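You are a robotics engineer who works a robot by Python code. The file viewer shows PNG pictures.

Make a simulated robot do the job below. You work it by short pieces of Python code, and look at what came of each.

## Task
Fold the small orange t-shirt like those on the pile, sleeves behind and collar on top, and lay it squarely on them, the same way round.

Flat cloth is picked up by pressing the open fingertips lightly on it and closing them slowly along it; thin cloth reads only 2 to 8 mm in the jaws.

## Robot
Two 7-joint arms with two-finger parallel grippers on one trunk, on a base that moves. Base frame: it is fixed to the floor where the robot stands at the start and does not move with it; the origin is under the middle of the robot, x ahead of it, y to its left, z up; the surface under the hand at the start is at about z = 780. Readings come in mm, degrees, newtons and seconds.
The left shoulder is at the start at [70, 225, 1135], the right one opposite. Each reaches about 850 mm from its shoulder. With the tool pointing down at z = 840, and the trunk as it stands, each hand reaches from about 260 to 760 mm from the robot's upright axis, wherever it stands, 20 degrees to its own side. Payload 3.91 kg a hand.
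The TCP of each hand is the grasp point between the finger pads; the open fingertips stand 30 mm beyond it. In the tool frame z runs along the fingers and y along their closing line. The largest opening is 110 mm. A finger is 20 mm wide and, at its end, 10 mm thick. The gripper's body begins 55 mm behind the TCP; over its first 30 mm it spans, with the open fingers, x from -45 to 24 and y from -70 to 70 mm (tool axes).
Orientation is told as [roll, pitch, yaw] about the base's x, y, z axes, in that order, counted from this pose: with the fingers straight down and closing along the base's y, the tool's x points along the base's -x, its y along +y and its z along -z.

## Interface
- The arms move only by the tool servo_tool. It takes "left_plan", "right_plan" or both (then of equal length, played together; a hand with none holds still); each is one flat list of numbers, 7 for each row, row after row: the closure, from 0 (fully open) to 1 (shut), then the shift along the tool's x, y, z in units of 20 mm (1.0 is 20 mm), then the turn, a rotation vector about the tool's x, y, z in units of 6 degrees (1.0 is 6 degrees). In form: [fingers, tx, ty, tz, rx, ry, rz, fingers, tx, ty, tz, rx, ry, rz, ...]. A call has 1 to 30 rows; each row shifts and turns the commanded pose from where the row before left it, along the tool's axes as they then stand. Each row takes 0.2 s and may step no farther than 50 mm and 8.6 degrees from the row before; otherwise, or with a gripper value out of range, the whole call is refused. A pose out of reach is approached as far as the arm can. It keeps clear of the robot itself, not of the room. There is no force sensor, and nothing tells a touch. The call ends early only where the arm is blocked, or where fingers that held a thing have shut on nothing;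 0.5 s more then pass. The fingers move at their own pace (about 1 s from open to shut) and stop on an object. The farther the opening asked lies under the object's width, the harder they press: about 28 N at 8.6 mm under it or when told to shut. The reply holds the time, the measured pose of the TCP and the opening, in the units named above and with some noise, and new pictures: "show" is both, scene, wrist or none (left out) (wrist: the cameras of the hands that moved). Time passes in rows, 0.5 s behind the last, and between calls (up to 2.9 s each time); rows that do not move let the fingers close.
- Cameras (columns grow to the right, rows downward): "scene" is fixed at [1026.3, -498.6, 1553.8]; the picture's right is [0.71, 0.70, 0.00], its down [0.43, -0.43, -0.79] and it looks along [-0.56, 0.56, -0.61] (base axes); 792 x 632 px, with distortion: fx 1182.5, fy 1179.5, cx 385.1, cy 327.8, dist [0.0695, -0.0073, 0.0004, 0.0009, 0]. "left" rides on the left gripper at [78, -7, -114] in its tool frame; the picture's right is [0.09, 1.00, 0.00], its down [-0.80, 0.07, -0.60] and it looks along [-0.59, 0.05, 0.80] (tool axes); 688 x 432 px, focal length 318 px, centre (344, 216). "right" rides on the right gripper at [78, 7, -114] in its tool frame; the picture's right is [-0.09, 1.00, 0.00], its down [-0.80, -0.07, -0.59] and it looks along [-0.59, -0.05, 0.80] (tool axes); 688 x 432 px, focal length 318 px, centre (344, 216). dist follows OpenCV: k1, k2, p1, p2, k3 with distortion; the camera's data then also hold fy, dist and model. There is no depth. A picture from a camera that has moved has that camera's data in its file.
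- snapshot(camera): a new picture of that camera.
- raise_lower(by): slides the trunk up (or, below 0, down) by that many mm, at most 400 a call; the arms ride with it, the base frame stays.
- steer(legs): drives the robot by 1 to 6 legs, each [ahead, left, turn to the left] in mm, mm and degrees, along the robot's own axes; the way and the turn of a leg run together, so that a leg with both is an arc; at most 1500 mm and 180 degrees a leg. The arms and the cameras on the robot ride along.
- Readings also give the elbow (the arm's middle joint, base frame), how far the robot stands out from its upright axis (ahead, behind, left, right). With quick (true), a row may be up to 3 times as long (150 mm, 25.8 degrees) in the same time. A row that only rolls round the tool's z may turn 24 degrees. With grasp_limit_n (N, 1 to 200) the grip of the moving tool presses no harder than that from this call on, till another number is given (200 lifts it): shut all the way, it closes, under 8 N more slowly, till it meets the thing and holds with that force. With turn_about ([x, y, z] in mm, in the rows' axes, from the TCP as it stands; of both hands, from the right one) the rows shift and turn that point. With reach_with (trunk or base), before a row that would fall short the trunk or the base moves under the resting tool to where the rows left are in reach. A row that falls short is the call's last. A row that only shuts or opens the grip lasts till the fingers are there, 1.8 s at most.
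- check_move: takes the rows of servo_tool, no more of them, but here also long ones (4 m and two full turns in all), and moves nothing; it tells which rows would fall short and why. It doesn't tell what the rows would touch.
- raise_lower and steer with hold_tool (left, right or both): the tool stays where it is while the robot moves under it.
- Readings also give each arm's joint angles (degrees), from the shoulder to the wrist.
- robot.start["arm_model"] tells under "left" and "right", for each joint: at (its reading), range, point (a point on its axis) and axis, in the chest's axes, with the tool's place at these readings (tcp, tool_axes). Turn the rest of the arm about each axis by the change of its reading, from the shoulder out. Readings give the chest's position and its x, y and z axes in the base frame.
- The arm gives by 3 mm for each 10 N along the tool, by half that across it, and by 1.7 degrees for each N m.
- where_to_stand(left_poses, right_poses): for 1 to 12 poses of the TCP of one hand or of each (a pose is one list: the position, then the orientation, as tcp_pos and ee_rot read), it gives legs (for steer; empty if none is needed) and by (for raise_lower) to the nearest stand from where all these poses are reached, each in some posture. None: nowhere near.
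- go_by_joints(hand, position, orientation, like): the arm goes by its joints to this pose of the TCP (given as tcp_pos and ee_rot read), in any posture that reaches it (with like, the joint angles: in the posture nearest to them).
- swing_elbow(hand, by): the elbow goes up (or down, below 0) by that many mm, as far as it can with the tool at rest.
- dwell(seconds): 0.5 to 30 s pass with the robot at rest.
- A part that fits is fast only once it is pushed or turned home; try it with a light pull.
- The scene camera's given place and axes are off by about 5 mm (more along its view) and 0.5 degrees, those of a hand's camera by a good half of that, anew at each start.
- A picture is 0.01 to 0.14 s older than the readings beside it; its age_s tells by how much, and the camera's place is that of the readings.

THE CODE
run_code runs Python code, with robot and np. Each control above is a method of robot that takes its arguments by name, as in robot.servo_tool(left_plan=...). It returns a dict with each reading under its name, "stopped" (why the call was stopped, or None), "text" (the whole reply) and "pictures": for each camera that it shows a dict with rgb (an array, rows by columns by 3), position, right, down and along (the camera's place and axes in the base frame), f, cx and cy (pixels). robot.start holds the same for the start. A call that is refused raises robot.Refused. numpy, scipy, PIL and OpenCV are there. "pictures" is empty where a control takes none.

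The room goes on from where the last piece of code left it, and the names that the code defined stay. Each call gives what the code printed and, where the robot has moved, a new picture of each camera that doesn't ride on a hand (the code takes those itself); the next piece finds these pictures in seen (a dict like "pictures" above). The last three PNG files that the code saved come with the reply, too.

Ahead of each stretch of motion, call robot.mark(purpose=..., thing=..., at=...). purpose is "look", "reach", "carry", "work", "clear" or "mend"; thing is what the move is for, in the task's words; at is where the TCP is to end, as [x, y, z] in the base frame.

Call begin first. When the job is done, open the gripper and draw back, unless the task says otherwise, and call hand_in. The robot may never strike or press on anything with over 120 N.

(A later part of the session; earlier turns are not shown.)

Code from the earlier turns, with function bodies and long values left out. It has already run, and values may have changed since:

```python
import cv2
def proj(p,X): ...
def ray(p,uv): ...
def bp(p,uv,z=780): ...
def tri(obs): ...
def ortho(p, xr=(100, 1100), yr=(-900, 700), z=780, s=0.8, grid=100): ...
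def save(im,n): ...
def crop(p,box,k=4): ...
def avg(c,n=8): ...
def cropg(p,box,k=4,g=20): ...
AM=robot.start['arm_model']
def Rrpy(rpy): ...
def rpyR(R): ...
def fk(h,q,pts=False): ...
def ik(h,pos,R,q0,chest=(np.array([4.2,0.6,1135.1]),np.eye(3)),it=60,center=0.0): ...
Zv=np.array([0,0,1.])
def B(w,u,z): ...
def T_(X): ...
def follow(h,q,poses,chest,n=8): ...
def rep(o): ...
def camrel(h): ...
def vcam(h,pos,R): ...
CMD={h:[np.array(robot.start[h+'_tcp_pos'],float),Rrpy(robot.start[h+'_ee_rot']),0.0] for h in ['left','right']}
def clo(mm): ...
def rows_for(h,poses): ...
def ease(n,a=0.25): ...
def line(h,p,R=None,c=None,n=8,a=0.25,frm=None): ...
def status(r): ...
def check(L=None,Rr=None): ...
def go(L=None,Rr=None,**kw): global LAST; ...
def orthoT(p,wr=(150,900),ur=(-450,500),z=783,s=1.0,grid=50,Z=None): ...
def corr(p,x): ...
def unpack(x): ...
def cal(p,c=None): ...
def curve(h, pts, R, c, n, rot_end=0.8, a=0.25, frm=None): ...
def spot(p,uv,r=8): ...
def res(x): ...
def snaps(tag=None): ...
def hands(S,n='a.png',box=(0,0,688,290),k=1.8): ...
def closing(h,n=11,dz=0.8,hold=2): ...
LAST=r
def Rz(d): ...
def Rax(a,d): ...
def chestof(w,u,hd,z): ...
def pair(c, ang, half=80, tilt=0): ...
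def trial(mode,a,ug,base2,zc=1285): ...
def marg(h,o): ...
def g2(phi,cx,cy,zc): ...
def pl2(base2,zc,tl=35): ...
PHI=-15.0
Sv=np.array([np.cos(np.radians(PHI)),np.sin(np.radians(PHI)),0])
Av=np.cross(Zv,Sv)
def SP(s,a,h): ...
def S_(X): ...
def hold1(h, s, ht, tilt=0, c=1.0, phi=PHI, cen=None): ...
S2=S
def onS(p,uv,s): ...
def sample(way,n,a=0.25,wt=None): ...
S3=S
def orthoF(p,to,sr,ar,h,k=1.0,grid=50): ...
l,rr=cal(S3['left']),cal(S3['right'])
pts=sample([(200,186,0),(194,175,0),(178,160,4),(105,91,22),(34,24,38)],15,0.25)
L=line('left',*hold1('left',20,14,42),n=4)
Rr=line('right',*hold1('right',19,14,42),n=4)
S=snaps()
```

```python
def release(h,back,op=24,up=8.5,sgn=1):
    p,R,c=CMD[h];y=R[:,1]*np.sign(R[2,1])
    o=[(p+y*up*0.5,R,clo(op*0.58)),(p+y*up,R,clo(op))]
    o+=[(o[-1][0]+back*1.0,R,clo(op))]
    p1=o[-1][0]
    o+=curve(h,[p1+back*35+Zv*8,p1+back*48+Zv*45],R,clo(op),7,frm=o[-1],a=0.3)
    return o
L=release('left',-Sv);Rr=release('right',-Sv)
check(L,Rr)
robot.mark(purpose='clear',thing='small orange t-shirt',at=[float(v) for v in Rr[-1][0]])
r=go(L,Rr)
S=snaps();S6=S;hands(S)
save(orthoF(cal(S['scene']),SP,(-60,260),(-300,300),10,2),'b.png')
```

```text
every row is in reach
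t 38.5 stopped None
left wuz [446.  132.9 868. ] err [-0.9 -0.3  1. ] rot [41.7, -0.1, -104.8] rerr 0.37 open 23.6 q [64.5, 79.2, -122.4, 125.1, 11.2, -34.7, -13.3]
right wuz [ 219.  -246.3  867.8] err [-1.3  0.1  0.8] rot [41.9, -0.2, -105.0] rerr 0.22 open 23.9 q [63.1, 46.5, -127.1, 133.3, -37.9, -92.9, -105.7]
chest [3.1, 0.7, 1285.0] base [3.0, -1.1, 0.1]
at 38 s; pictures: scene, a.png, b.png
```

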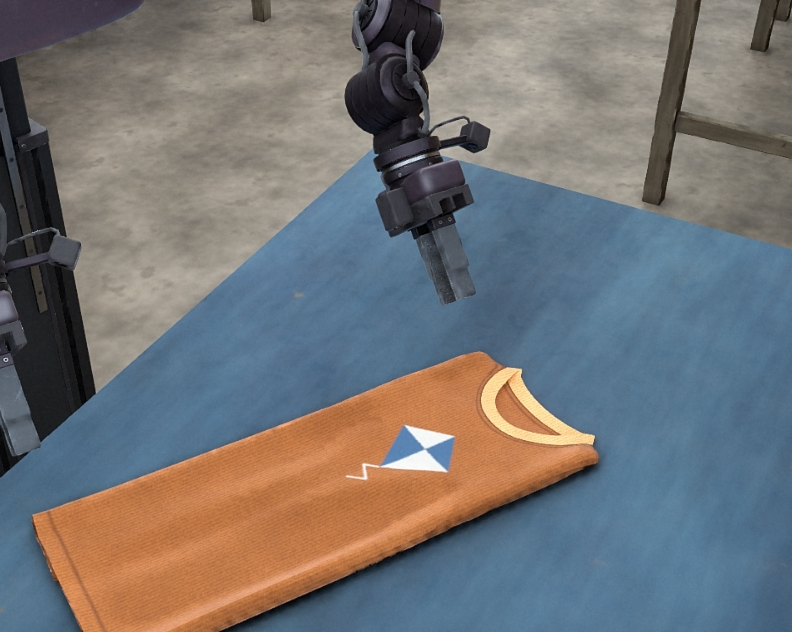

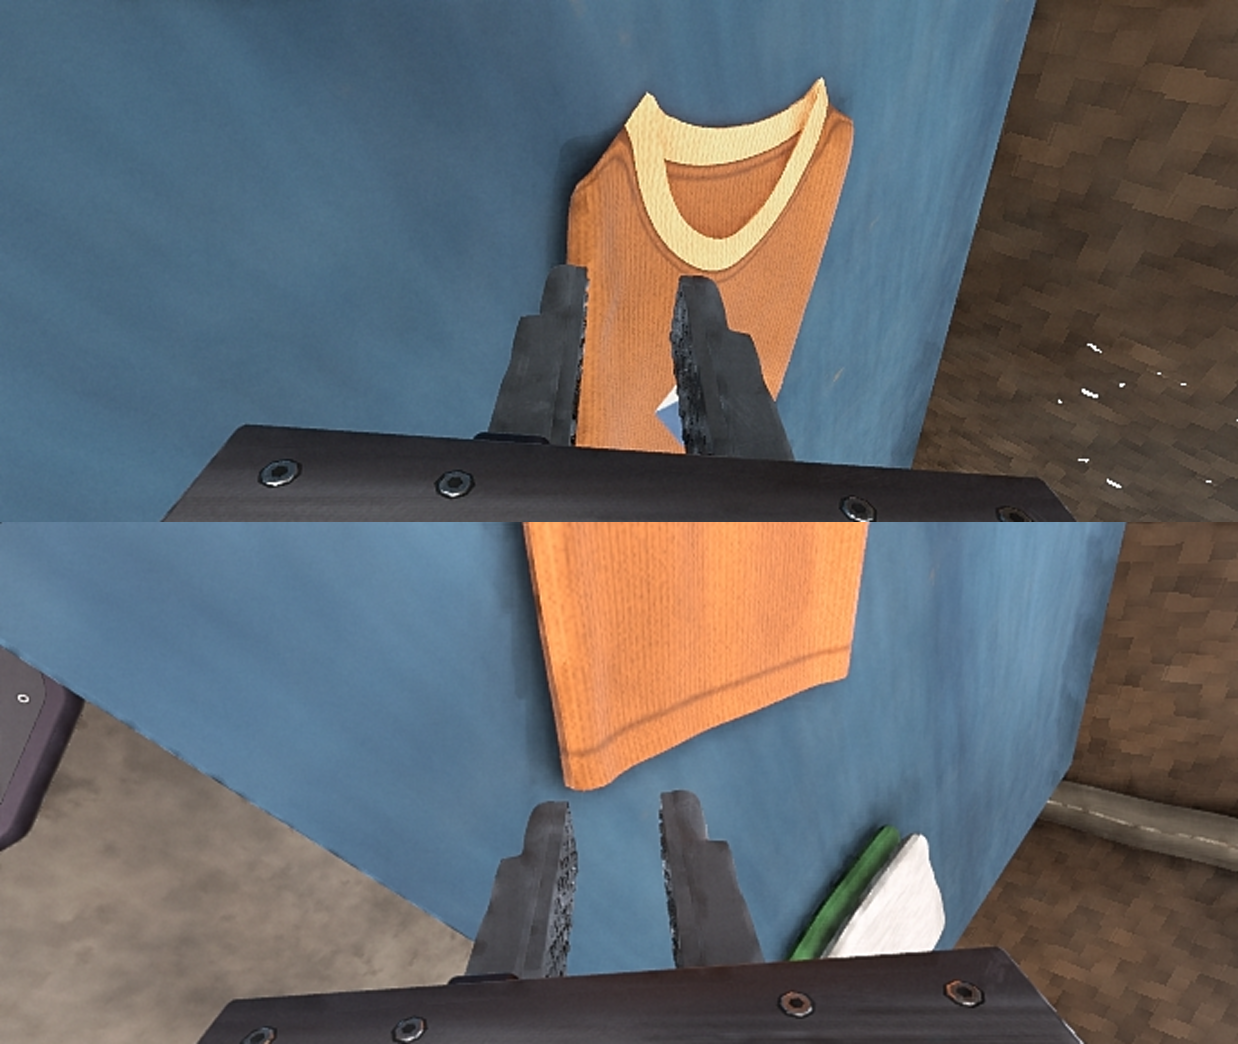

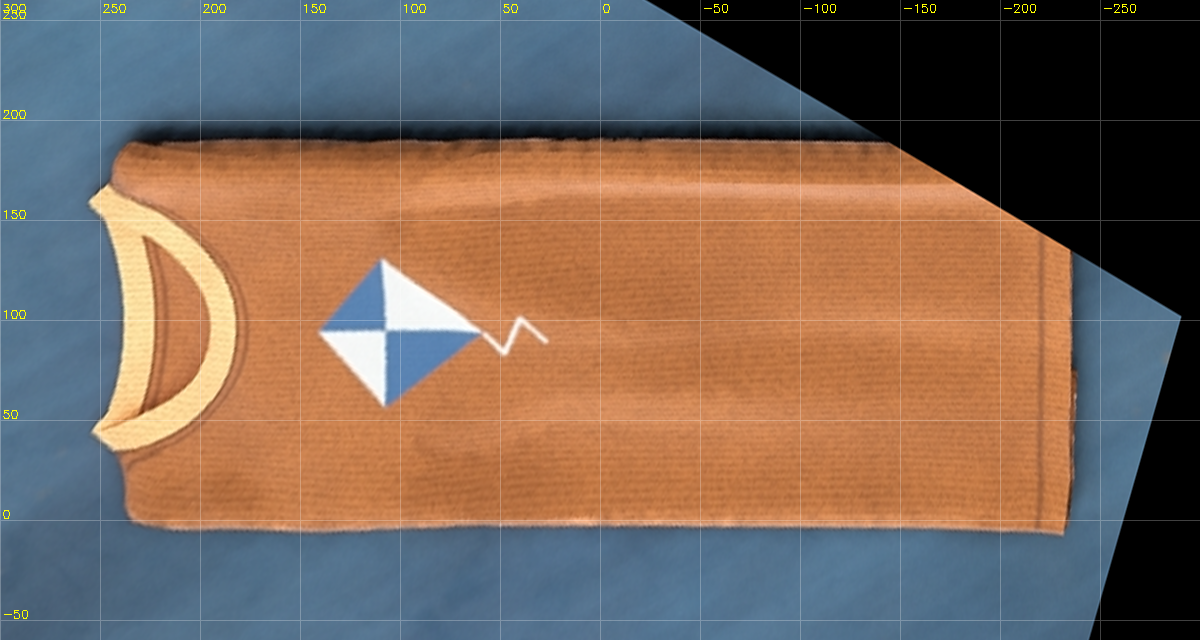

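```python
RL2=Rrpy([0,0,PHI]);RR2=Rrpy([0,0,PHI-180])
SN,SF=16,173
L=curve('left',[SP(-20,120,125),SP(SN,0,130),SP(SN,0,62)],RL2,clo(60),18,rot_end=0.88,a=0.2)
Rr=curve('right',[SP(90,-170,125),SP(SF,0,140),SP(SF,0,62)],RR2,clo(60),18,rot_end=0.88,a=0.2)
for pl_ in (rows_for('left',L),rows_for('right',Rr)):
    m=np.array(pl_).reshape(-1,7);print(np.linalg.norm(m[:,1:4],axis=1).max()*20,np.linalg.norm(m[:,4:],axis=1).max()*6)
def both(c,ang,half=78.5,tilt=0,cl=1.0):
    o=pair(np.array(c,float),ang,half,tilt);return (*o['left'],cl),(*o['right'],cl)
cm=SP((SN+SF)/2,0,0)
ex=[both(cm+[0,0,z],180+PHI-k) for z,k in [(35,0),(170,0),(290,5),(320,45),(320,90),(320,120)]]
check(L+[e[0] for e in ex],Rr+[e[1] for e in ex])
```

```text
16.809272112476258 7.185562133970215
22.40291246014366 7.18556213397019
left hand would fall short: row 21, 24 (row 21: the arm would meet the other arm; short by 64.0 mm and 3.0 degrees; another posture of the arm reaches the last pose; with reach_with the robot looks for a place from which the rows are in reach)
right hand would fall short: row 16, 17, 21, 22, 23, 24 (row 16: the arm would meet the robot's body; short by 9.0 mm and 0.0 degrees; another posture of the arm reaches the last pose; with reach_with the robot looks for a place from which the rows are in reach)
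at 38 s; pictures: scene
```

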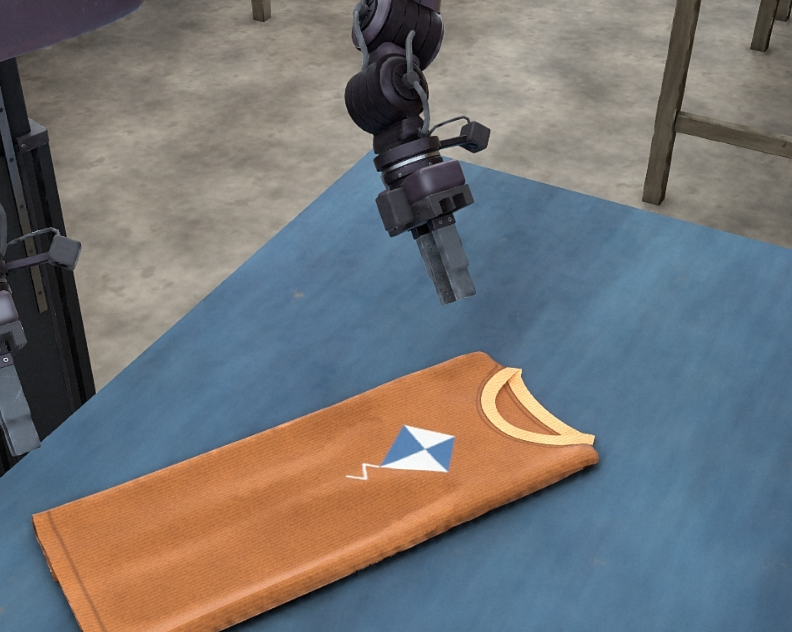

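```python
def both(c,ang,half=78.5,tilt=0,cl=1.0,splay=(0,0)):
    # c: point midway between the two fingertip centres; splay leans each wrist outward
    d=np.array([np.cos(np.radians(ang)),np.sin(np.radians(ang)),0]);Tt=Rax(d,tilt);o=[]
    for sg,yaw,sp in [(1,ang-180,splay[0]),(-1,ang,splay[1])]:
        R=Tt@Rrpy([0,0,yaw])@Rax([0,1,0],-sp)
        o.append((np.array(c,float)+sg*half*d-30*R[:,2],R,cl))
    return o
t=both([0,0,0],0,splay=(15,15));print(t[0][0],t[1][0])
def xf(poses,dx=0,dy=0,dz=0,dh=0):
    M=Rz(-dh);return [(M@(p-np.array([dx,dy,dz])),M@R,c) for p,R,c in poses]
def chk(Lp,Rp):
    s=robot.check_move(left_plan=rows_for('left',Lp),right_plan=rows_for('right',Rp))['text']
    return s.replace('; with reach_with the robot looks for a place from which the rows are in reach','').replace('; another posture of the arm reaches the last pose','').replace('\n',' | ')
def approach(sp,n=6):
    e=both(cm+[0,0,32],180+PHI,splay=sp,cl=clo(60))
    return curve('left',[SP(-20,120,125),e[0][0]+[0,0,65],e[0][0]],e[0][1],clo(60),n,rot_end=0.88,a=0),curve('right',[SP(90,-170,125),e[1][0]+[0,0,75],e[1][0]],e[1][1],clo(60),n,rot_end=0.88,a=0)
for sp0,sp in [((0,0),(0,0)),((0,0),(15,0)),((0,0),(20,10)),((10,0),(25,0))]:
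  for dz,dy in [(0,0),(-100,0),(0,-80),(-80,-80)]:
    La,Ra=approach(sp0)
    ex=[both(cm+[0,0,5],180+PHI,splay=sp0)]+[both(cm+[0,0,z],180+PHI-k,splay=sp) for z,k in [(100,0),(200,0),(270,10),(290,45),(290,90),(290,120)]]
    print(sp0,sp,dz,dy,chk(xf(La+[e[0] for e in ex],dz=dz,dy=dy),xf(Ra+[e[1] for e in ex],dz=dz,dy=dy)))
```

```text
[8.62645714e+01 9.50885745e-16 2.89777748e+01] [-86.26457135   0.          28.97777479]
(0, 0) (0, 0) 0 0 left hand would fall short: row 9, 10, 13 (row 9: the arm would meet the other arm; short by 24.0 mm and 0.0 degrees) | right hand would fall short: row 6, 7, 8, 9, 10, 11, 12, 13 (row 6: the arm would meet the robot's body; short by 22.0 mm and 2.0 degrees)
(0, 0) (0, 0) -100 0 left hand would fall short: row 8, 9, 10, 11 (row 8: the arm would meet the other arm; short by 12.0 mm and 0.0 degrees) | right hand would fall short: row 3, 4, 5, 6, 8, 9, 10, 11, 12, 13 (row 3: joint 6, 7 at its end (1 is at the shoulder); short by 25.0 mm and 8.0 degrees)
(0, 0) (0, 0) 0 -80 right hand would fall short: row 5, 6, 7, 8, 9, 10, 11, 12, 13 (row 5: the arm would meet the robot's body; short by 23.0 mm and 7.0 degrees)
(0, 0) (0, 0) -80 -80 left hand would fall short: row 8 (row 8: the arm would meet the other arm; short by 55.0 mm and 0.0 degrees) | right hand would fall short: row 3, 4, 5, 6, 7, 8, 9, 10, 11, 12, 13 (row 3: joint 6 at its end (1 is at the shoulder); short by 38.0 mm and 12.0 degrees)
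(0, 0) (15, 0) 0 0 right hand would fall short: row 6, 7, 8, 9, 10, 11, 12, 13 (row 6: the arm would meet the robot's body; short by 22.0 mm and 2.0 degrees)
(0, 0) (15, 0) -100 0 left hand would fall short: row 9 (row 9: joint 5, 7 at its end (1 is at the shoulder); short by 78.0 mm and 0.0 degrees) | right hand would fall short: row 3, 4, 5, 6, 8, 9, 10, 11, 12, 13 (row 3: joint 6, 7 at its end (1 is at the shoulder); short by 25.0 mm and 8.0 degrees)
(0, 0) (15, 0) 0 -80 right hand would fall short: row 5, 6, 7, 8, 9, 10, 11, 12, 13 (row 5: the arm would meet the robot's body; short by 23.0 mm and 7.0 degrees)
(0, 0) (15, 0) -80 -80 right hand would fall short: row 3, 4, 5, 6, 7, 8, 9, 10, 11, 12, 13 (row 3: joint 6 at its end (1 is at the shoulder); short by 38.0 mm and 12.0 degrees)
(0, 0) (20, 10) 0 0 left hand would fall short: row 9 (row 9: joint 5, 7 at its end (1 is at the shoulder); short by 12.0 mm and 0.0 degrees) | right hand would fall short: row 6, 7, 8, 9, 10, 11, 12, 13 (row 6: the arm would meet the robot's body; short by 22.0 mm and 2.0 degrees)
(0, 0) (20, 10) -100 0 left hand would fall short: row 8, 9 (row 8: joint 5, 7 at its end (1 is at the shoulder); short by 8.0 mm and 2.0 degrees) | right hand would fall short: row 3, 4, 5, 6, 8, 9, 10, 11, 12, 13 (row 3: joint 6, 7 at its end (1 is at the shoulder); short by 25.0 mm and 8.0 degrees)
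(0, 0) (20, 10) 0 -80 right hand would fall short: row 5, 6, 7, 8, 9, 10, 11, 12, 13 (row 5: the arm would meet the robot's body; short by 23.0 mm and 7.0 degrees)
(0, 0) (20, 10) -80 -80 right hand would fall short: row 3, 4, 5, 6, 7, 8, 9, 10, 11, 12, 13 (row 3: joint 6 at its end (1 is at the shoulder); short by 38.0 mm and 12.0 degrees)
(10, 0) (25, 0) 0 0 left hand would fall short: row 9 (row 9: joint 5, 7 at its end (1 is at the shoulder); short by 33.0 mm and 0.0 degrees) | right hand would fall short: row 6, 7, 8, 9, 10, 11, 12, 13 (row 6: the arm would meet the robot's body; short by 22.0 mm and 2.0 degrees)
(10, 0) (25, 0) -100 0 left hand would fall short: row 8, 9, 10 (row 8: joint 5, 7 at its end (1 is at the shoulder); short by 22.0 mm and 4.0 degrees) | right hand would fall short: row 3, 4, 5, 6, 8, 9, 10, 11, 12, 13 (row 3: joint 6, 7 at its end (1 is at the shoulder); short by 25.0 mm and 8.0 degrees)
(10, 0) (25, 0) 0 -80 right hand would fall short: row 5, 6, 7, 8, 9, 10, 11, 12, 13 (row 5: the arm would meet the robot's body; short by 23.0 mm and 7.0 degrees)
(10, 0) (25, 0) -80 -80 right hand would fall short: row 3, 4, 5, 6, 7, 8, 9, 10, 11, 12, 13 (row 3: joint 6 at its end (1 is at the shoulder); short by 38.0 mm and 12.0 degrees)
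at 38 s; pictures: scene
```

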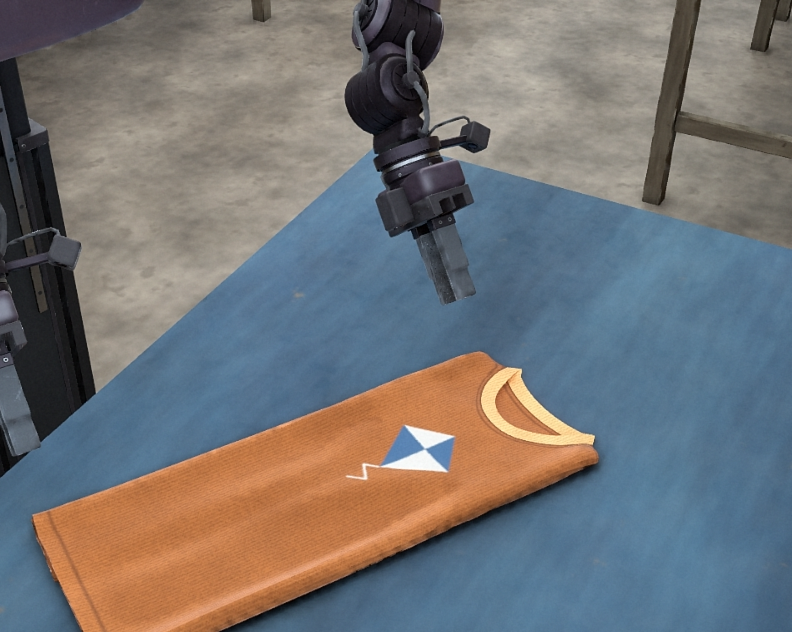

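```python
rr_=robot.check_move(left_plan=rows_for('left',L),right_plan=rows_for('right',Rr));print({k:v for k,v in rr_.items() if k!='pictures'})
print(LAST['left_elbow'],LAST['right_elbow'])
def approach(D,sp=(0,0),n=18,a=0.2):
    e=both(cm+[0,0,32+D],180+PHI,splay=sp,cl=clo(60))
    zz=max(100,45+D)
    return (curve('left',[SP(-10,130,zz+10),np.r_[e[0][0][:2],780+max(130,62+D)],e[0][0]],e[0][1],clo(60),n,rot_end=0.92,a=a),
            curve('right',[SP(120,-190,zz),np.r_[e[1][0][:2],780+max(130,62+D)],e[1][0]],e[1][1],clo(60),n,rot_end=0.92,a=a))
for D in (0,50,80,110,150):
    La,Ra=approach(D);ex=[both(cm+[0,0,5+D],180+PHI)]
    print(D,chk(La+[e[0] for e in ex],Ra+[e[1] for e in ex]))
# where the column stands
s2l,s2r=cal(S2['left']),cal(S2['right'])
def azline(p,uv): d=ray(p,uv);return np.array(p['position'])[:2],d[:2]/np.linalg.norm(d[:2])
def inter(a,b):
    t=np.linalg.solve(np.array([a[1],-b[1]]).T,b[0]-a[0]);return a[0]+t[0]*a[1]
print('column corners',inter(azline(s2l,(330/1.8,380/1.8)),azline(s2r,(200/1.8,(638-522)/1.8))), inter(azline(s2l,(250/1.8,345/1.8)),azline(cal(S6['scene']),(80,310))))
```

```text
{'stopped': None, 'text': "right hand would fall short: row 16, 17 (row 16: the arm would meet the robot's body; short by 9.0 mm and 0.0 degrees; another posture of the arm reaches the last pose; with reach_with the robot looks for a place from which the rows are in reach)", 'right hand would fall short': "row 16, 17 (row 16: the arm would meet the robot's body; short by 9.0 mm and 0.0 degrees; another posture of the arm reaches the last pose; with reach_with the robot looks for a place from which the rows are in reach)"}
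[131.0, 517.0, 1244.0] [259.0, -432.0, 1176.0]
0 right hand would fall short: row 16, 17, 19 (row 16: the arm would meet the robot's body; short by 12.0 mm and 2.0 degrees)
50 right hand would fall short: row 19 (row 19: the arm would meet the robot's body; short by 26.0 mm and 0.0 degrees)
80 every row is in reach
110 every row is in reach
150 left hand would fall short: row 18 (row 18: the arm would meet the other arm; short by 4.0 mm and 0.0 degrees) | right hand would fall short: row 12, 13, 14, 15 (row 12: joint 6 at its end (1 is at the shoulder); short by 15.0 mm and 4.0 degrees)
column corners [-62.58820254 -83.60410069] [-20.78669183  60.64958556]
at 38 s; pictures: scene
```

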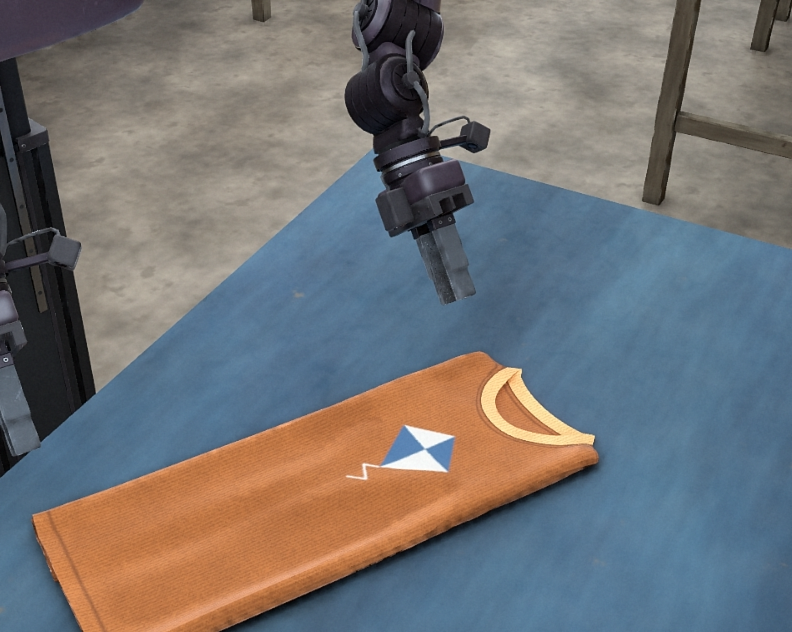

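```python
import re
PA=20.4
Dv=np.array([np.cos(np.radians(PA)),np.sin(np.radians(PA)),0]);Cv=np.cross(Dv,Zv)
PO=B(338,-548,780)
def PP(d,c,h): return PO+d*Dv+c*Cv+h*Zv
print(Cv)
def short(s): return re.sub(r' \(1 is at the shoulder\)| hand would fall short| and \d+\.\d degrees','',s)
def whole(D,U,base,kmid,cmid,sp=(8,8),tl=(10,15,25,40),U2=0,verbose=True):
    La,Ra=approach(D,n=12,a=0)
    seq=[]
    def addp(e,**k): seq.append([xf([e[0]],**k)[0],xf([e[1]],**k)[0]])
    addp(both(cm+[0,0,5],180+PHI),dz=-D)                                   #13
    z1=-D+U;h0=5+U
    for t,k in [(0.3,0.12),(0.6,0.4),(0.85,0.7),(1,1)]:                   #14-17
        c=cm+(np.r_[cmid,780]-cm)*k+[0,0,h0+(290-h0)*t]
        addp(both(c,180+PHI-kmid*k,splay=np.array(sp)*min(1,k*2.5)),dz=z1)
    bx=B(base[0],base[1],0);kw=dict(dx=bx[0],dy=bx[1],dz=z1+U2,dh=base[2])
    cA=bx+Rz(base[2])@np.r_[cmid,0]+[0,0,780+290];angA=180+PHI-kmid+base[2]
    cB=PP(0,265,280)
    for k in (0.33,0.66,1): addp(both(cA+(cB-cA)*k,angA+(PA-angA)*k,splay=sp,tilt=-tl[0]*k),**kw)   #18-20
    for c,h,t in [(222,235,tl[1]),(122,145,tl[2]),(70,95,(tl[2]+tl[3])/2),(24,55,tl[3]),(-5,62,tl[3]),(-25,110,tl[3])]:   #21-26
        addp(both(PP(0,c,h),PA,splay=sp,tilt=-t),**kw)
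    s=short(chk(La+[e[0] for e in seq],Ra+[e[1] for e in seq]))
    if verbose: print(D,U,base,kmid,cmid,sp,tl,'->',s)
    return s
for U in (95,170):
  for base in [(0,-300,-30),(0,-350,-30),(0,-300,-40),(0,-400,-20),(0,-250,-45),(-40,-350,-30)]:
    whole(95,U,base,75,(460,-20))
```

```text
[ 0.34857205 -0.93728199  0.        ]
95 95 (0, -300, -30) 75 (460, -20) (8, 8) (10, 15, 25, 40) -> left: row 19, 20 (row 19: the arm would meet the other arm; short by 75.0 mm) | right: row 15, 16, 17, 18, 19, 20, 21, 22, 23, 24, 25, 26 (row 15: joint 6 at its end; short by 63.0 mm)
95 95 (0, -350, -30) 75 (460, -20) (8, 8) (10, 15, 25, 40) -> left: row 19 (row 19: the arm would meet the other arm; short by 30.0 mm) | right: row 15, 16, 17, 18, 19, 20, 21, 22, 23, 24, 25, 26 (row 15: joint 6 at its end; short by 63.0 mm; the last pose is in reach with the trunk moved by 50.0 mm)
95 95 (0, -300, -40) 75 (460, -20) (8, 8) (10, 15, 25, 40) -> right: row 15, 16, 17, 18, 19, 20, 22, 23, 24, 25, 26 (row 15: joint 6 at its end; short by 63.0 mm)
95 95 (0, -400, -20) 75 (460, -20) (8, 8) (10, 15, 25, 40) -> left: row 18, 19, 20, 21 (row 18: the arm would meet the other arm; short by 4.0 mm) | right: row 15, 16, 17, 18, 19, 20, 21, 22, 23, 24, 25, 26 (row 15: joint 6 at its end; short by 63.0 mm; the last pose is in reach with the trunk moved by 100.0 mm)
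95 95 (0, -250, -45) 75 (460, -20) (8, 8) (10, 15, 25, 40) -> right: row 15, 16, 17, 18, 19, 20, 24, 25, 26 (row 15: joint 6 at its end; short by 63.0 mm)
95 95 (-40, -350, -30) 75 (460, -20) (8, 8) (10, 15, 25, 40) -> right: row 15, 16, 17, 18, 19, 20, 21, 22, 23, 24, 25, 26 (row 15: joint 6 at its end; short by 63.0 mm; the last pose is in reach with the trunk moved by 50.0 mm)
95 170 (0, -300, -30) 75 (460, -20) (8, 8) (10, 15, 25, 40) -> right: row 15, 16, 17, 18, 19 (row 15: the arm would meet the robot's body; short by 28.0 mm)
95 170 (0, -350, -30) 75 (460, -20) (8, 8) (10, 15, 25, 40) -> right: row 15, 16, 17, 18, 19, 21, 22, 23, 24, 25, 26 (row 15: the arm would meet the robot's body; short by 28.0 mm)
95 170 (0, -300, -40) 75 (460, -20) (8, 8) (10, 15, 25, 40) -> right: row 15, 16, 17, 18, 19 (row 15: the arm would meet the robot's body; short by 28.0 mm)
95 170 (0, -400, -20) 75 (460, -20) (8, 8) (10, 15, 25, 40) -> left: row 19, 20 (row 19: the arm would meet the other arm; short by 41.0 mm) | right: row 15, 16, 17, 18, 19, 20, 21, 22, 23, 24, 25, 26 (row 15: the arm would meet the robot's body; short by 28.0 mm)
95 170 (0, -250, -45) 75 (460, -20) (8, 8) (10, 15, 25, 40) -> right: row 15, 16, 17, 18, 19, 26 (row 15: the arm would meet the robot's body; short by 28.0 mm)
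95 170 (-40, -350, -30) 75 (460, -20) (8, 8) (10, 15, 25, 40) -> right: row 15, 16, 17, 18, 19, 22, 23, 24, 25, 26 (row 15: the arm would meet the robot's body; short by 28.0 mm)
at 38 s; pictures: scene
```

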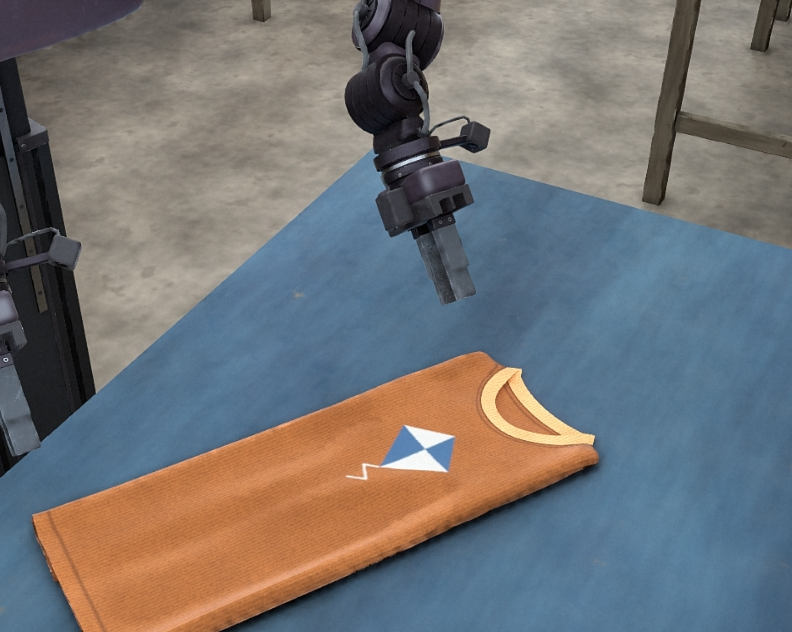

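```python
qn={h:np.array(LAST[h+'_joint angles']) for h in CMD}
Cn=(np.array(LAST['chest position']),np.eye(3))
La,Ra=approach(95,n=12,a=0)
rep(follow('right',qn['right'],[(p,R) for p,R,c in Ra],Cn,n=3))
print();rep(follow('left',qn['left'],[(p,R) for p,R,c in La],Cn,n=3))
# self-motion of the right arm at the hover pose and at the present pose
def family(h,p,R,chest,N=60,seed=0):
    rng=np.random.default_rng(seed);rg=np.array(AM[h]['range']);o=[]
    for i in range(N):
        q,e=ik(h,p,R,rng.uniform(rg[:,0],rg[:,1]),chest,it=60)
        if e<0.5:o.append((q,e,chest[1]@fk(h,q,True)[2][3]+chest[0]))
    o.sort(key=lambda t:t[2][2]);return o
print('hover');rep(family('right',*Ra[-1][:2],Cn))
print('now');rep(family('right',*CMD['right'][:2],Cn))
```

```text
[  51.   55. -108.  133.  -31.  -88. -119.] 0.0 [ 210. -460. 1163.]
   [  26.   58.  -79.  132.  -18.  -87. -140.] 0.0 [ 150. -468. 1128.]
   [   6.   49.  -54.  129.  -11.  -90. -156.] 0.0 [ 104. -441. 1079.]
   [  -0.   37.  -40.  125.  -13.  -94. -161.] 0.0 [  84. -393. 1037.]
   [  -0.   25.  -33.  120.  -16.  -99. -161.] 0.0 [  86. -343. 1010.]
   [   3.   16.  -28.  115.  -18. -103. -158.] 0.0 [ 102. -298.  996.]
   [   7.    8.  -24.  109.  -19. -106. -154.] 0.0 [ 123. -259.  992.]
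   [  11.    2.  -22.  102.  -19. -109. -149.] 0.0 [ 145. -228.  995.]
   [  15.   -3.  -19.   96.  -18. -110. -144.] 0.0 [ 167. -201. 1002.]
   [  20.   -8.  -17.   90.  -16. -110. -140.] 0.0 [ 187. -179. 1013.]
   [  24.  -11.  -15.   83.  -13. -109. -135.] 0.0 [ 205. -160. 1025.]
   [  28.  -13.  -16.   77.  -13. -108. -132.] 0.0 [ 223. -150. 1038.]

   [  62.   76. -115.  127.    2.  -43.    1.] 0.0 [ 143.  512. 1237.]
   [  61.   73. -107.  128.  -14.  -50.   20.] 0.0 [ 161.  506. 1228.]
   [ 60.  66. -98. 128. -37. -54.  46.] 0.0 [ 189.  491. 1214.]
   [ 59.  57. -89. 126. -60. -54.  73.] 0.0 [ 222.  467. 1194.]
   [ 60.  49. -86. 123. -77. -50.  95.] 0.0 [ 255.  438. 1182.]
   [ 67.  42. -90. 120. -84. -43. 112.] 0.0 [ 288.  410. 1194.]
   [ 75.  36. -97. 117. -84. -34. 125.] 0.0 [ 315.  385. 1219.]
   [ 79.  31. -99. 114. -83. -26. 135.] 0.0 [ 331.  364. 1234.]
   [  82.   27. -101.  111.  -82.  -19.  143.] 0.0 [ 342.  345. 1247.]
   [  84.   24. -101.  107.  -80.  -13.  150.] 0.0 [ 349.  329. 1256.]
   [  85.   21. -101.  104.  -78.   -7.  157.] 0.0 [ 354.  316. 1260.]
   [  87.   17. -103.  102.  -77.   -6.  159.] 0.0 [ 360.  297. 1266.]
hover
   [  29.  -10.  -25.   77.   13. -108. -151.] 0.0 [ 229. -165. 1038.]
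   [  28.  -15.  -11.   75.  -26. -108. -123.] 0.1 [ 224. -141. 1041.]
   [  33.   -7.  -34.   73.   41. -110. -172.] 0.0 [ 247. -175. 1048.]
   [  34.   -7.  -35.   73.   42. -110. -172.] 0.0 [ 247. -175. 1048.]
   [  39.   -6.  -42.   67.   63. -114.  172.] 0.0 [ 267. -178. 1064.]
   [  39.   -6.  -42.   67.   63. -114.  172.] 0.0 [ 267. -178. 1064.]
   [  39.   -6.  -42.   67.   63. -114.  172.] 0.0 [ 267. -178. 1064.]
   [  39.   -6.  -42.   67.   63. -114.  172.] 0.0 [ 267. -178. 1064.]
   [  39.   -6.  -42.   67.   63. -114.  172.] 0.1 [ 267. -178. 1064.]
   [  39.   -6.  -42.   67.   64. -114.  172.] 0.1 [ 267. -178. 1064.]
   [  39.   -6.  -42.   67.   64. -114.  172.] 0.0 [ 267. -178. 1064.]
   [  39.   -6.  -42.   67.   64. -114.  172.] 0.1 [ 267. -178. 1064.]
   [  40.   -6.  -44.   65.   68. -115.  168.] 0.0 [ 272. -178. 1069.]
   [  40.   -6.  -44.   65.   68. -115.  168.] 0.0 [ 272. -178. 1069.]
   [  40.   -6.  -44.   65.   68. -115.  168.] 0.0 [ 272. -178. 1069.]
   [ 82.   6. -94.  59. -82.  -4. -22.] 0.0 [ 366. -239. 1244.]
   [ 83.   6. -96.  60. -81.  -3. -21.] 0.1 [ 367. -238. 1248.]
   [  93.    4. -115.   65.  -69.   13.  -12.] 0.1 [ 369. -229. 1295.]
   [  97.    2. -122.   67.  -63.   19.   -8.] 0.0 [ 368. -221. 1314.]
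   [ 103.   -1. -132.   70.  -53.   26.   -0.] 0.1 [ 364. -206. 1340.]
   [ 110.   -7. -147.   74.  -35.   34.   13.] 0.0 [ 352. -176. 1373.]
now
   [161. 141. 114. 129.  83. -44.  95.] 0.1 [  -3. -399. 1051.]
   [-19.  39. -67. 129.  84. -44.  95.] 0.0 [  -2. -400. 1051.]
   [-18.  39. -67. 129.  84. -45.  95.] 0.1 [  -0. -401. 1051.]
   [-19.  39. -67. 129.  84. -44.  95.] 0.0 [  -2. -400. 1051.]
   [-19.  39. -67. 129.  84. -44.  95.] 0.1 [-1.000e+00 -4.000e+02  1.051e+03]
   [149. 147. 126. 130.  74. -40.  92.] 0.0 [ -53. -375. 1055.]
   [-49.  13. -33. 132.  52. -31.  82.] 0.1 [-144. -280. 1080.]
   [-53.   7. -30. 132.  47. -29.  79.] 0.0 [-157. -251. 1089.]
   [-60. -10. -21. 133.  32. -25.  71.] 0.0 [-176. -165. 1121.]
   [-60. -10. -21. 133.  32. -25.  71.] 0.0 [-176. -165. 1121.]
   [-63. -20. -17. 133.  23. -24.  67.] 0.0 [-172. -116. 1142.]
   [-64. -21. -17. 133.  23. -23.  66.] 0.0 [-172. -114. 1143.]
   [-64. -22. -17. 133.  22. -23.  66.] 0.0 [-170. -108. 1146.]
   [-64. -22. -17. 133.  21. -23.  66.] 0.0 [-170. -106. 1147.]
   [-64. -23. -16. 133.  21. -23.  65.] 0.0 [-169. -102. 1148.]
   [-64. -23. -16. 133.  21. -23.  65.] 0.0 [-169. -102. 1148.]
   [-64. -23. -16. 133.  21. -23.  65.] 0.0 [-169. -102. 1148.]
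   [-64. -23. -16. 133.  21. -23.  65.] 0.1 [-169. -102. 1148.]
   [  69.   44. -135.  133.  -26.  -91. -112.] 0.0 [ 274. -424. 1192.]
   [  71.   43. -138.  133.  -20.  -91. -115.] 0.0 [ 281. -420. 1198.]
   [  76.   39. -147.  134.   -3.  -91. -124.] 0.0 [ 298. -405. 1212.]
   [  76.   39. -147.  134.   -3.  -91. -124.] 0.0 [ 298. -405. 1212.]
   [  76.   39. -147.  134.   -3.  -91. -124.] 0.2 [ 298. -405. 1212.]
at 38 s; pictures: none, as the robot has not moved
```

```python
def approach(D,n=18,a=0.2,fw=150,te=0.5,h1=75):
    e=both(cm+[0,0,32+D],180+PHI,cl=clo(60));out=[]
    for h,tgt,ctrl,y1 in [('left',e[0],[SP(20,170,125)],PHI),('right',e[1],[SP(fw*0.5,-240,h1+15),SP(fw+30,-200,h1+50)],PHI-180)]:
        base=curve(h,ctrl+[tgt[0]+[0,0,10],tgt[0]],tgt[1],clo(60),n,a=a);o=[]
        for (p,_,c),t in zip(base,ease(n,a)):
            kt=min(1,t/te) if h=='right' else min(1,t/0.75);ky=min(1,t/0.95)
            if h=='right': ky=np.clip((t-0.1)/0.85,0,1)
            R=Rax(Av,-42*(1-kt))@Rrpy([0,0,PHI-90+(y1-PHI+90)*ky])
            o.append((p,R,c))
        out.append(o)
    return out
for fw,te,h1 in [(150,0.5,75),(150,0.35,75),(200,0.5,60),(200,0.7,60)]:
    La,Ra=approach(95,n=12,a=0,fw=fw,te=te,h1=h1);print(fw,te,h1)
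    o=follow('right',qn['right'],[(p,R) for p,R,c in Ra],Cn,n=3);rep(o[:5]+o[-1:])
    print(whole(95,170,(0,-300,-35),75,(460,-20),verbose=False) if (fw,te)==(150,0.5) else '')
```

```text
150 0.5 75
   [  60.   56. -114.  133.  -42.  -78. -114.] 0.0 [ 223. -464. 1187.]
   [  37.   59.  -78.  129.  -63.  -68. -108.] 0.0 [ 178. -471. 1151.]
   [ 40.  55. -69. 123. -77. -55. -94.] 0.0 [ 195. -459. 1145.]
   [ 46.  51. -69. 115. -83. -43. -85.] 0.0 [ 222. -446. 1151.]
   [ 58.  47. -76. 106. -84. -30. -77.] 0.0 [ 258. -430. 1173.]
   [  85.    6. -101.   61.  -78.    1.  -19.] 0.0 [ 368. -237. 1259.]
right: row 24, 25, 26 (row 24: the arm would meet the robot's body; short by 6.0 mm)
150 0.35 75
   [  49.   60. -100.  133.  -43.  -76. -121.] 0.2 [ 193. -475. 1173.]
   [  29.   55.  -63.  127.  -77.  -62. -104.] 0.1 [ 167. -461. 1127.]
   [ 41.  53. -66. 119. -84. -44. -93.] 0.0 [ 204. -453. 1144.]
   [ 57.  50. -77. 108. -84. -26. -86.] 0.0 [ 247. -441. 1175.]
   [ 63.  45. -81. 101. -83. -20. -78.] 0.0 [ 272. -425. 1189.]
   [  86.    6. -101.   61.  -78.    2.  -19.] 0.0 [ 368. -237. 1260.]

200 0.5 60
   [  62.   55. -115.  132.  -43.  -78. -112.] 0.0 [ 229. -460. 1189.]
   [  47.   59.  -89.  128.  -59.  -66. -107.] 0.0 [ 195. -471. 1168.]
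   [ 48.  56. -80. 121. -69. -52. -96.] 0.0 [ 207. -464. 1166.]
   [ 52.  53. -77. 113. -75. -40. -88.] 0.0 [ 228. -451. 1168.]
   [ 58.  47. -77. 103. -80. -29. -81.] 0.0 [ 256. -432. 1174.]
   [ 84.   6. -98.  60. -80.  -1. -21.] 0.0 [ 367. -238. 1252.]

200 0.7 60
   [  65.   52. -120.  132.  -43.  -80. -108.] 0.0 [ 244. -451. 1193.]
   [  58.   58. -104.  129.  -49.  -69. -107.] 0.0 [ 216. -469. 1188.]
   [ 55.  57. -92. 124. -60. -59. -97.] 0.0 [ 215. -466. 1182.]
   [ 56.  54. -86. 117. -67. -49. -87.] 0.0 [ 228. -457. 1180.]
   [ 59.  50. -83. 109. -73. -40. -79.] 0.0 [ 249. -442. 1181.]
   [ 83.   6. -97.  60. -80.  -2. -21.] 0.0 [ 367. -238. 1250.]
at 38 s; pictures: scene
```

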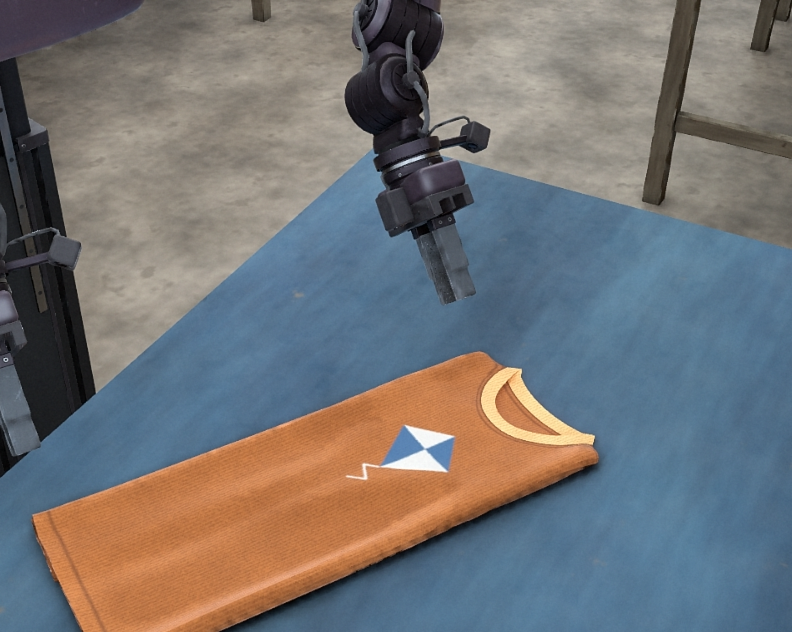

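```python
approach.__defaults__=(18,0.2,200,0.6,65)
for D,U in [(0,0),(0,80),(60,60),(60,140)]:
  for base in [(0,-300,-35),(0,-270,-35),(0,-280,-28),(0,-240,-40),(-40,-290,-32)]:
    whole(D,U,base,75,(460,-20))
```

```text
0 0 (0, -300, -35) 75 (460, -20) (8, 8) (10, 15, 25, 40) -> right: row 24, 25, 26 (row 24: the arm would meet the robot's body; short by 22.0 mm)
0 0 (0, -270, -35) 75 (460, -20) (8, 8) (10, 15, 25, 40) -> right: row 25, 26 (row 25: the arm would meet the robot's body; short by 29.0 mm)
0 0 (0, -280, -28) 75 (460, -20) (8, 8) (10, 15, 25, 40) -> left: row 20 (row 20: joint 3 at its end; short by 20.0 mm) | right: row 25, 26 (row 25: the arm would meet the robot's body; short by 26.0 mm)
0 0 (0, -240, -40) 75 (460, -20) (8, 8) (10, 15, 25, 40) -> left: row 20 (row 20: joint 3 at its end; short by 10.0 mm) | right: row 25, 26 (row 25: the arm would meet the robot's body; short by 10.0 mm)
0 0 (-40, -290, -32) 75 (460, -20) (8, 8) (10, 15, 25, 40) -> left: row 20 (row 20: joint 3 at its end; short by 12.0 mm) | right: row 24, 25, 26 (row 24: the arm would meet the robot's body; short by 11.0 mm)
0 80 (0, -300, -35) 75 (460, -20) (8, 8) (10, 15, 25, 40) -> right: row 24, 25, 26 (row 24: the arm would meet the robot's body; short by 4.0 mm)
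0 80 (0, -270, -35) 75 (460, -20) (8, 8) (10, 15, 25, 40) -> right: row 25, 26 (row 25: the arm would meet the robot's body; short by 6.0 mm)
0 80 (0, -280, -28) 75 (460, -20) (8, 8) (10, 15, 25, 40) -> left: row 20 (row 20: the arm would meet the robot's body; short by 25.0 mm) | right: row 25, 26 (row 25: the arm would meet the robot's body; short by 9.0 mm)
0 80 (0, -240, -40) 75 (460, -20) (8, 8) (10, 15, 25, 40) -> left: row 20 (row 20: joint 3 at its end; short by 9.0 mm)
0 80 (-40, -290, -32) 75 (460, -20) (8, 8) (10, 15, 25, 40) -> left: row 20 (row 20: joint 3 at its end; short by 12.0 mm) | right: row 25, 26 (row 25: the arm would meet the robot's body; short by 20.0 mm)
60 60 (0, -300, -35) 75 (460, -20) (8, 8) (10, 15, 25, 40) -> right: row 24, 25, 26 (row 24: the arm would meet the robot's body; short by 22.0 mm)
60 60 (0, -270, -35) 75 (460, -20) (8, 8) (10, 15, 25, 40) -> right: row 25, 26 (row 25: the arm would meet the robot's body; short by 29.0 mm)
60 60 (0, -280, -28) 75 (460, -20) (8, 8) (10, 15, 25, 40) -> left: row 20 (row 20: joint 3 at its end; short by 20.0 mm) | right: row 25, 26 (row 25: the arm would meet the robot's body; short by 26.0 mm)
60 60 (0, -240, -40) 75 (460, -20) (8, 8) (10, 15, 25, 40) -> left: row 20 (row 20: joint 3 at its end; short by 10.0 mm) | right: row 25, 26 (row 25: the arm would meet the robot's body; short by 10.0 mm)
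60 60 (-40, -290, -32) 75 (460, -20) (8, 8) (10, 15, 25, 40) -> left: row 20 (row 20: joint 3 at its end; short by 12.0 mm) | right: row 24, 25, 26 (row 24: the arm would meet the robot's body; short by 11.0 mm)
60 140 (0, -300, -35) 75 (460, -20) (8, 8) (10, 15, 25, 40) -> right: row 24, 25, 26 (row 24: the arm would meet the robot's body; short by 4.0 mm)
60 140 (0, -270, -35) 75 (460, -20) (8, 8) (10, 15, 25, 40) -> right: row 25, 26 (row 25: the arm would meet the robot's body; short by 6.0 mm)
60 140 (0, -280, -28) 75 (460, -20) (8, 8) (10, 15, 25, 40) -> left: row 20 (row 20: the arm would meet the robot's body; short by 25.0 mm) | right: row 25, 26 (row 25: the arm would meet the robot's body; short by 9.0 mm)
60 140 (0, -240, -40) 75 (460, -20) (8, 8) (10, 15, 25, 40) -> left: row 20 (row 20: joint 3 at its end; short by 9.0 mm)
60 140 (-40, -290, -32) 75 (460, -20) (8, 8) (10, 15, 25, 40) -> left: row 20 (row 20: joint 3 at its end; short by 12.0 mm) | right: row 25, 26 (row 25: the arm would meet the robot's body; short by 16.0 mm)
at 38 s; pictures: scene
```

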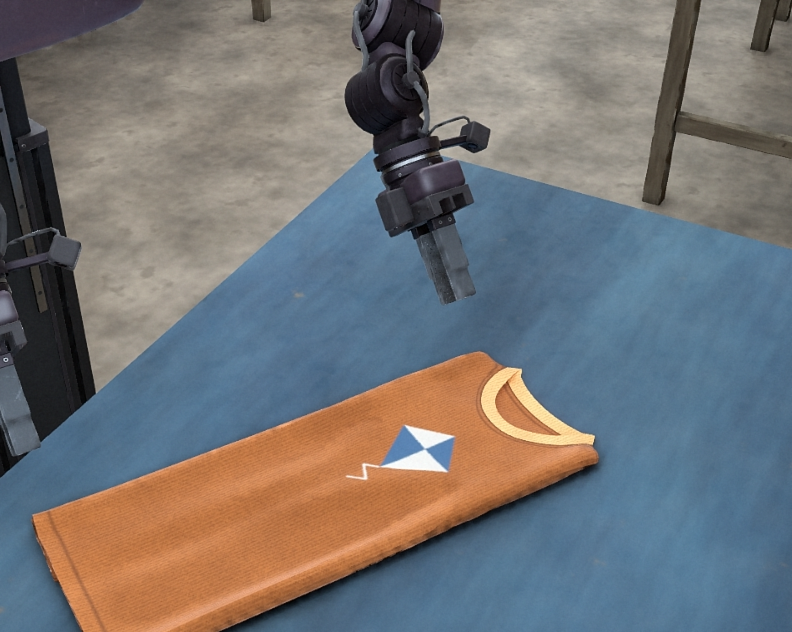

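```python
for U in (0,80):
  for base in [(0,-240,-36),(0,-220,-40),(0,-200,-42),(20,-230,-35),(0,-250,-32)]:
    whole(0,U,base,75,(460,-20),tl=(22,25,30,40))
```

```text
0 0 (0, -240, -36) 75 (460, -20) (8, 8) (22, 25, 30, 40) -> right: row 26 (row 26: the arm would meet the robot's body; short by 54.0 mm)
0 0 (0, -220, -40) 75 (460, -20) (8, 8) (22, 25, 30, 40) -> right: row 26 (row 26: the arm would meet the robot's body; short by 34.0 mm)
0 0 (0, -200, -42) 75 (460, -20) (8, 8) (22, 25, 30, 40) -> every row is in reach
0 0 (20, -230, -35) 75 (460, -20) (8, 8) (22, 25, 30, 40) -> right: row 26 (row 26: the arm would meet the robot's body; short by 34.0 mm)
0 0 (0, -250, -32) 75 (460, -20) (8, 8) (22, 25, 30, 40) -> right: row 25, 26 (row 25: the arm would meet the robot's body; short by 5.0 mm)
0 80 (0, -240, -36) 75 (460, -20) (8, 8) (22, 25, 30, 40) -> every row is in reach
0 80 (0, -220, -40) 75 (460, -20) (8, 8) (22, 25, 30, 40) -> every row is in reach
0 80 (0, -200, -42) 75 (460, -20) (8, 8) (22, 25, 30, 40) -> every row is in reach
0 80 (20, -230, -35) 75 (460, -20) (8, 8) (22, 25, 30, 40) -> every row is in reach
0 80 (0, -250, -32) 75 (460, -20) (8, 8) (22, 25, 30, 40) -> right: row 26 (row 26: the arm would meet the robot's body; short by 30.0 mm)
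at 38 s; pictures: scene
```

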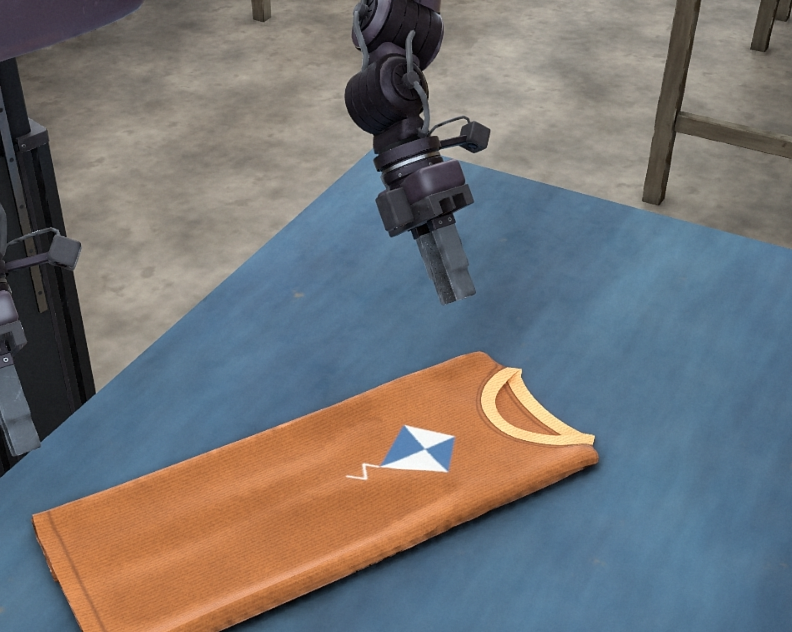

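```python
def approach(n=19,a=0.18,fw=200,te=0.6,h1=72):
    e=both(cm+[0,0,36],180+PHI,cl=clo(60));out=[]
    for h,tgt,ctrl,y1 in [('left',e[0],[SP(10,150,110)],PHI),('right',e[1],[SP(fw*0.5,-240,h1+15),SP(fw+30,-200,h1+40)],PHI-180)]:
        base=curve(h,ctrl+[tgt[0]+[0,0,45],tgt[0]],tgt[1],clo(60),n,a=a);o=[]
        for (p,_,c),t in zip(base,ease(n,a)):
            kt=min(1,t/te) if h=='right' else min(1,t/0.9);ky=min(1,t/0.97)
            if h=='right': ky=np.clip((t-0.1)/0.88,0,1)
            R=Rax(Av,-42*(1-kt))@Rrpy([0,0,PHI-90+(y1-PHI+90)*ky])
            o.append((p,R,c))
        out.append(o)
    return out
L,Rr=approach()
for h,P in (('left',L),('right',Rr)):
    m=np.array(rows_for(h,P)).reshape(-1,7);print(np.linalg.norm(m[:,1:4],axis=1).max()*20,np.linalg.norm(m[:,4:],axis=1).max()*6)
    print([round(min((p+R@[0,y*(55*(1-c)+10),30])[2] for y in(-1,1))-780) for p,R,c in P])
rep(follow('right',qn['right'],[(p,R) for p,R,c in Rr],Cn,n=2)[-1:])
ex=[both(cm+[0,0,3],180+PHI),both(cm+[0,0,100],180+PHI-8,splay=(3,3)),both(cm+[0,0,200],180+PHI-30,splay=(8,8)),both(cm+[0,0,290],180+PHI-70,splay=(8,8))]
print(chk(L+[e[0] for e in ex],Rr+[e[1] for e in ex]))
```

```text
14.934714025648006 6.281914359680577
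[51, 52, 54, 57, 59, 61, 63, 65, 66, 67, 68, 68, 67, 66, 62, 57, 48, 40, 36]
24.083073849038676 7.495659515679287
[50, 49, 49, 50, 52, 54, 57, 61, 64, 68, 71, 71, 71, 69, 66, 60, 52, 43, 36]
   [ 71.   2. -94.  47. -74. -10. -31.] 0.0 [ 354. -217. 1190.]
every row is in reach
at 38 s; pictures: scene
```

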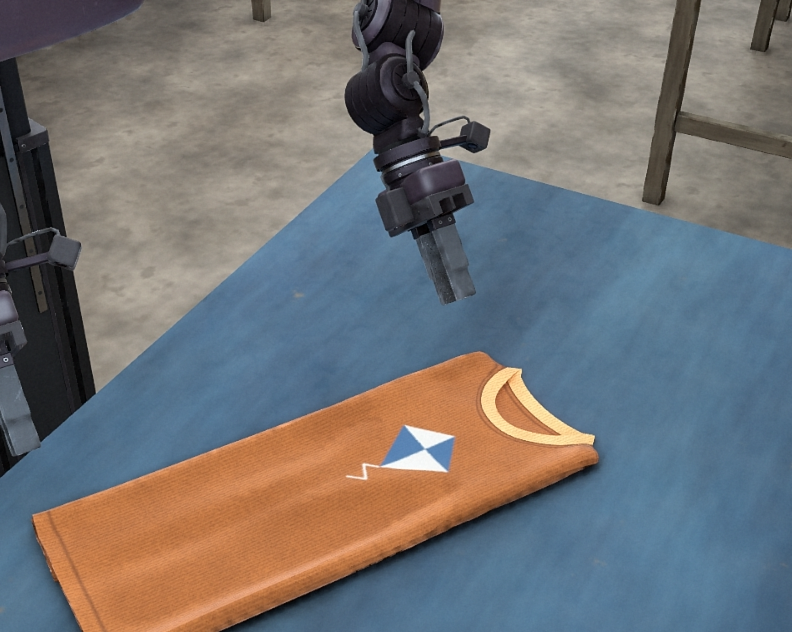

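```python
robot.mark(purpose='reach',thing='small orange t-shirt',at=[float(v) for v in SP(SF,0,33)])
r=go(L,Rr)
S=snaps();S7=S;hands(S)
save(np.hstack([orthoF(cal(S['left']),SP,(-60,260),(-150,150),12,2),orthoF(cal(S['right']),SP,(-60,260),(-150,150),12,2)]),'b.png')
print(S_(np.array(r['left_tcp_pos'])),S_(np.array(r['right_tcp_pos'])))
```

```text
t 43.2 stopped None
left wuz [383.9 -87.4 846.8] err [-0.7 -0.6  0.8] rot [0.2, 0.1, -15.0] rerr 0.22 open 58.5 q [73.9, 16.0, -104.0, 93.2, -72.6, -16.7, 151.6]
right wuz [ 518.7 -167.2  846.2] err [-0.8 -0.2  0.2] rot [-0.1, 0.0, 165.1] rerr 0.14 open 58.9 q [72.9, 3.9, -95.9, 51.6, -73.5, -9.1, -27.9]
chest [6.2, 0.2, 1284.9] base [3.0, -1.1, 0.1]
[15.71816135 -0.84856389 66.8       ] [172.38973897  -0.59017126  66.2       ]
at 43 s; pictures: scene, a.png, b.png
```

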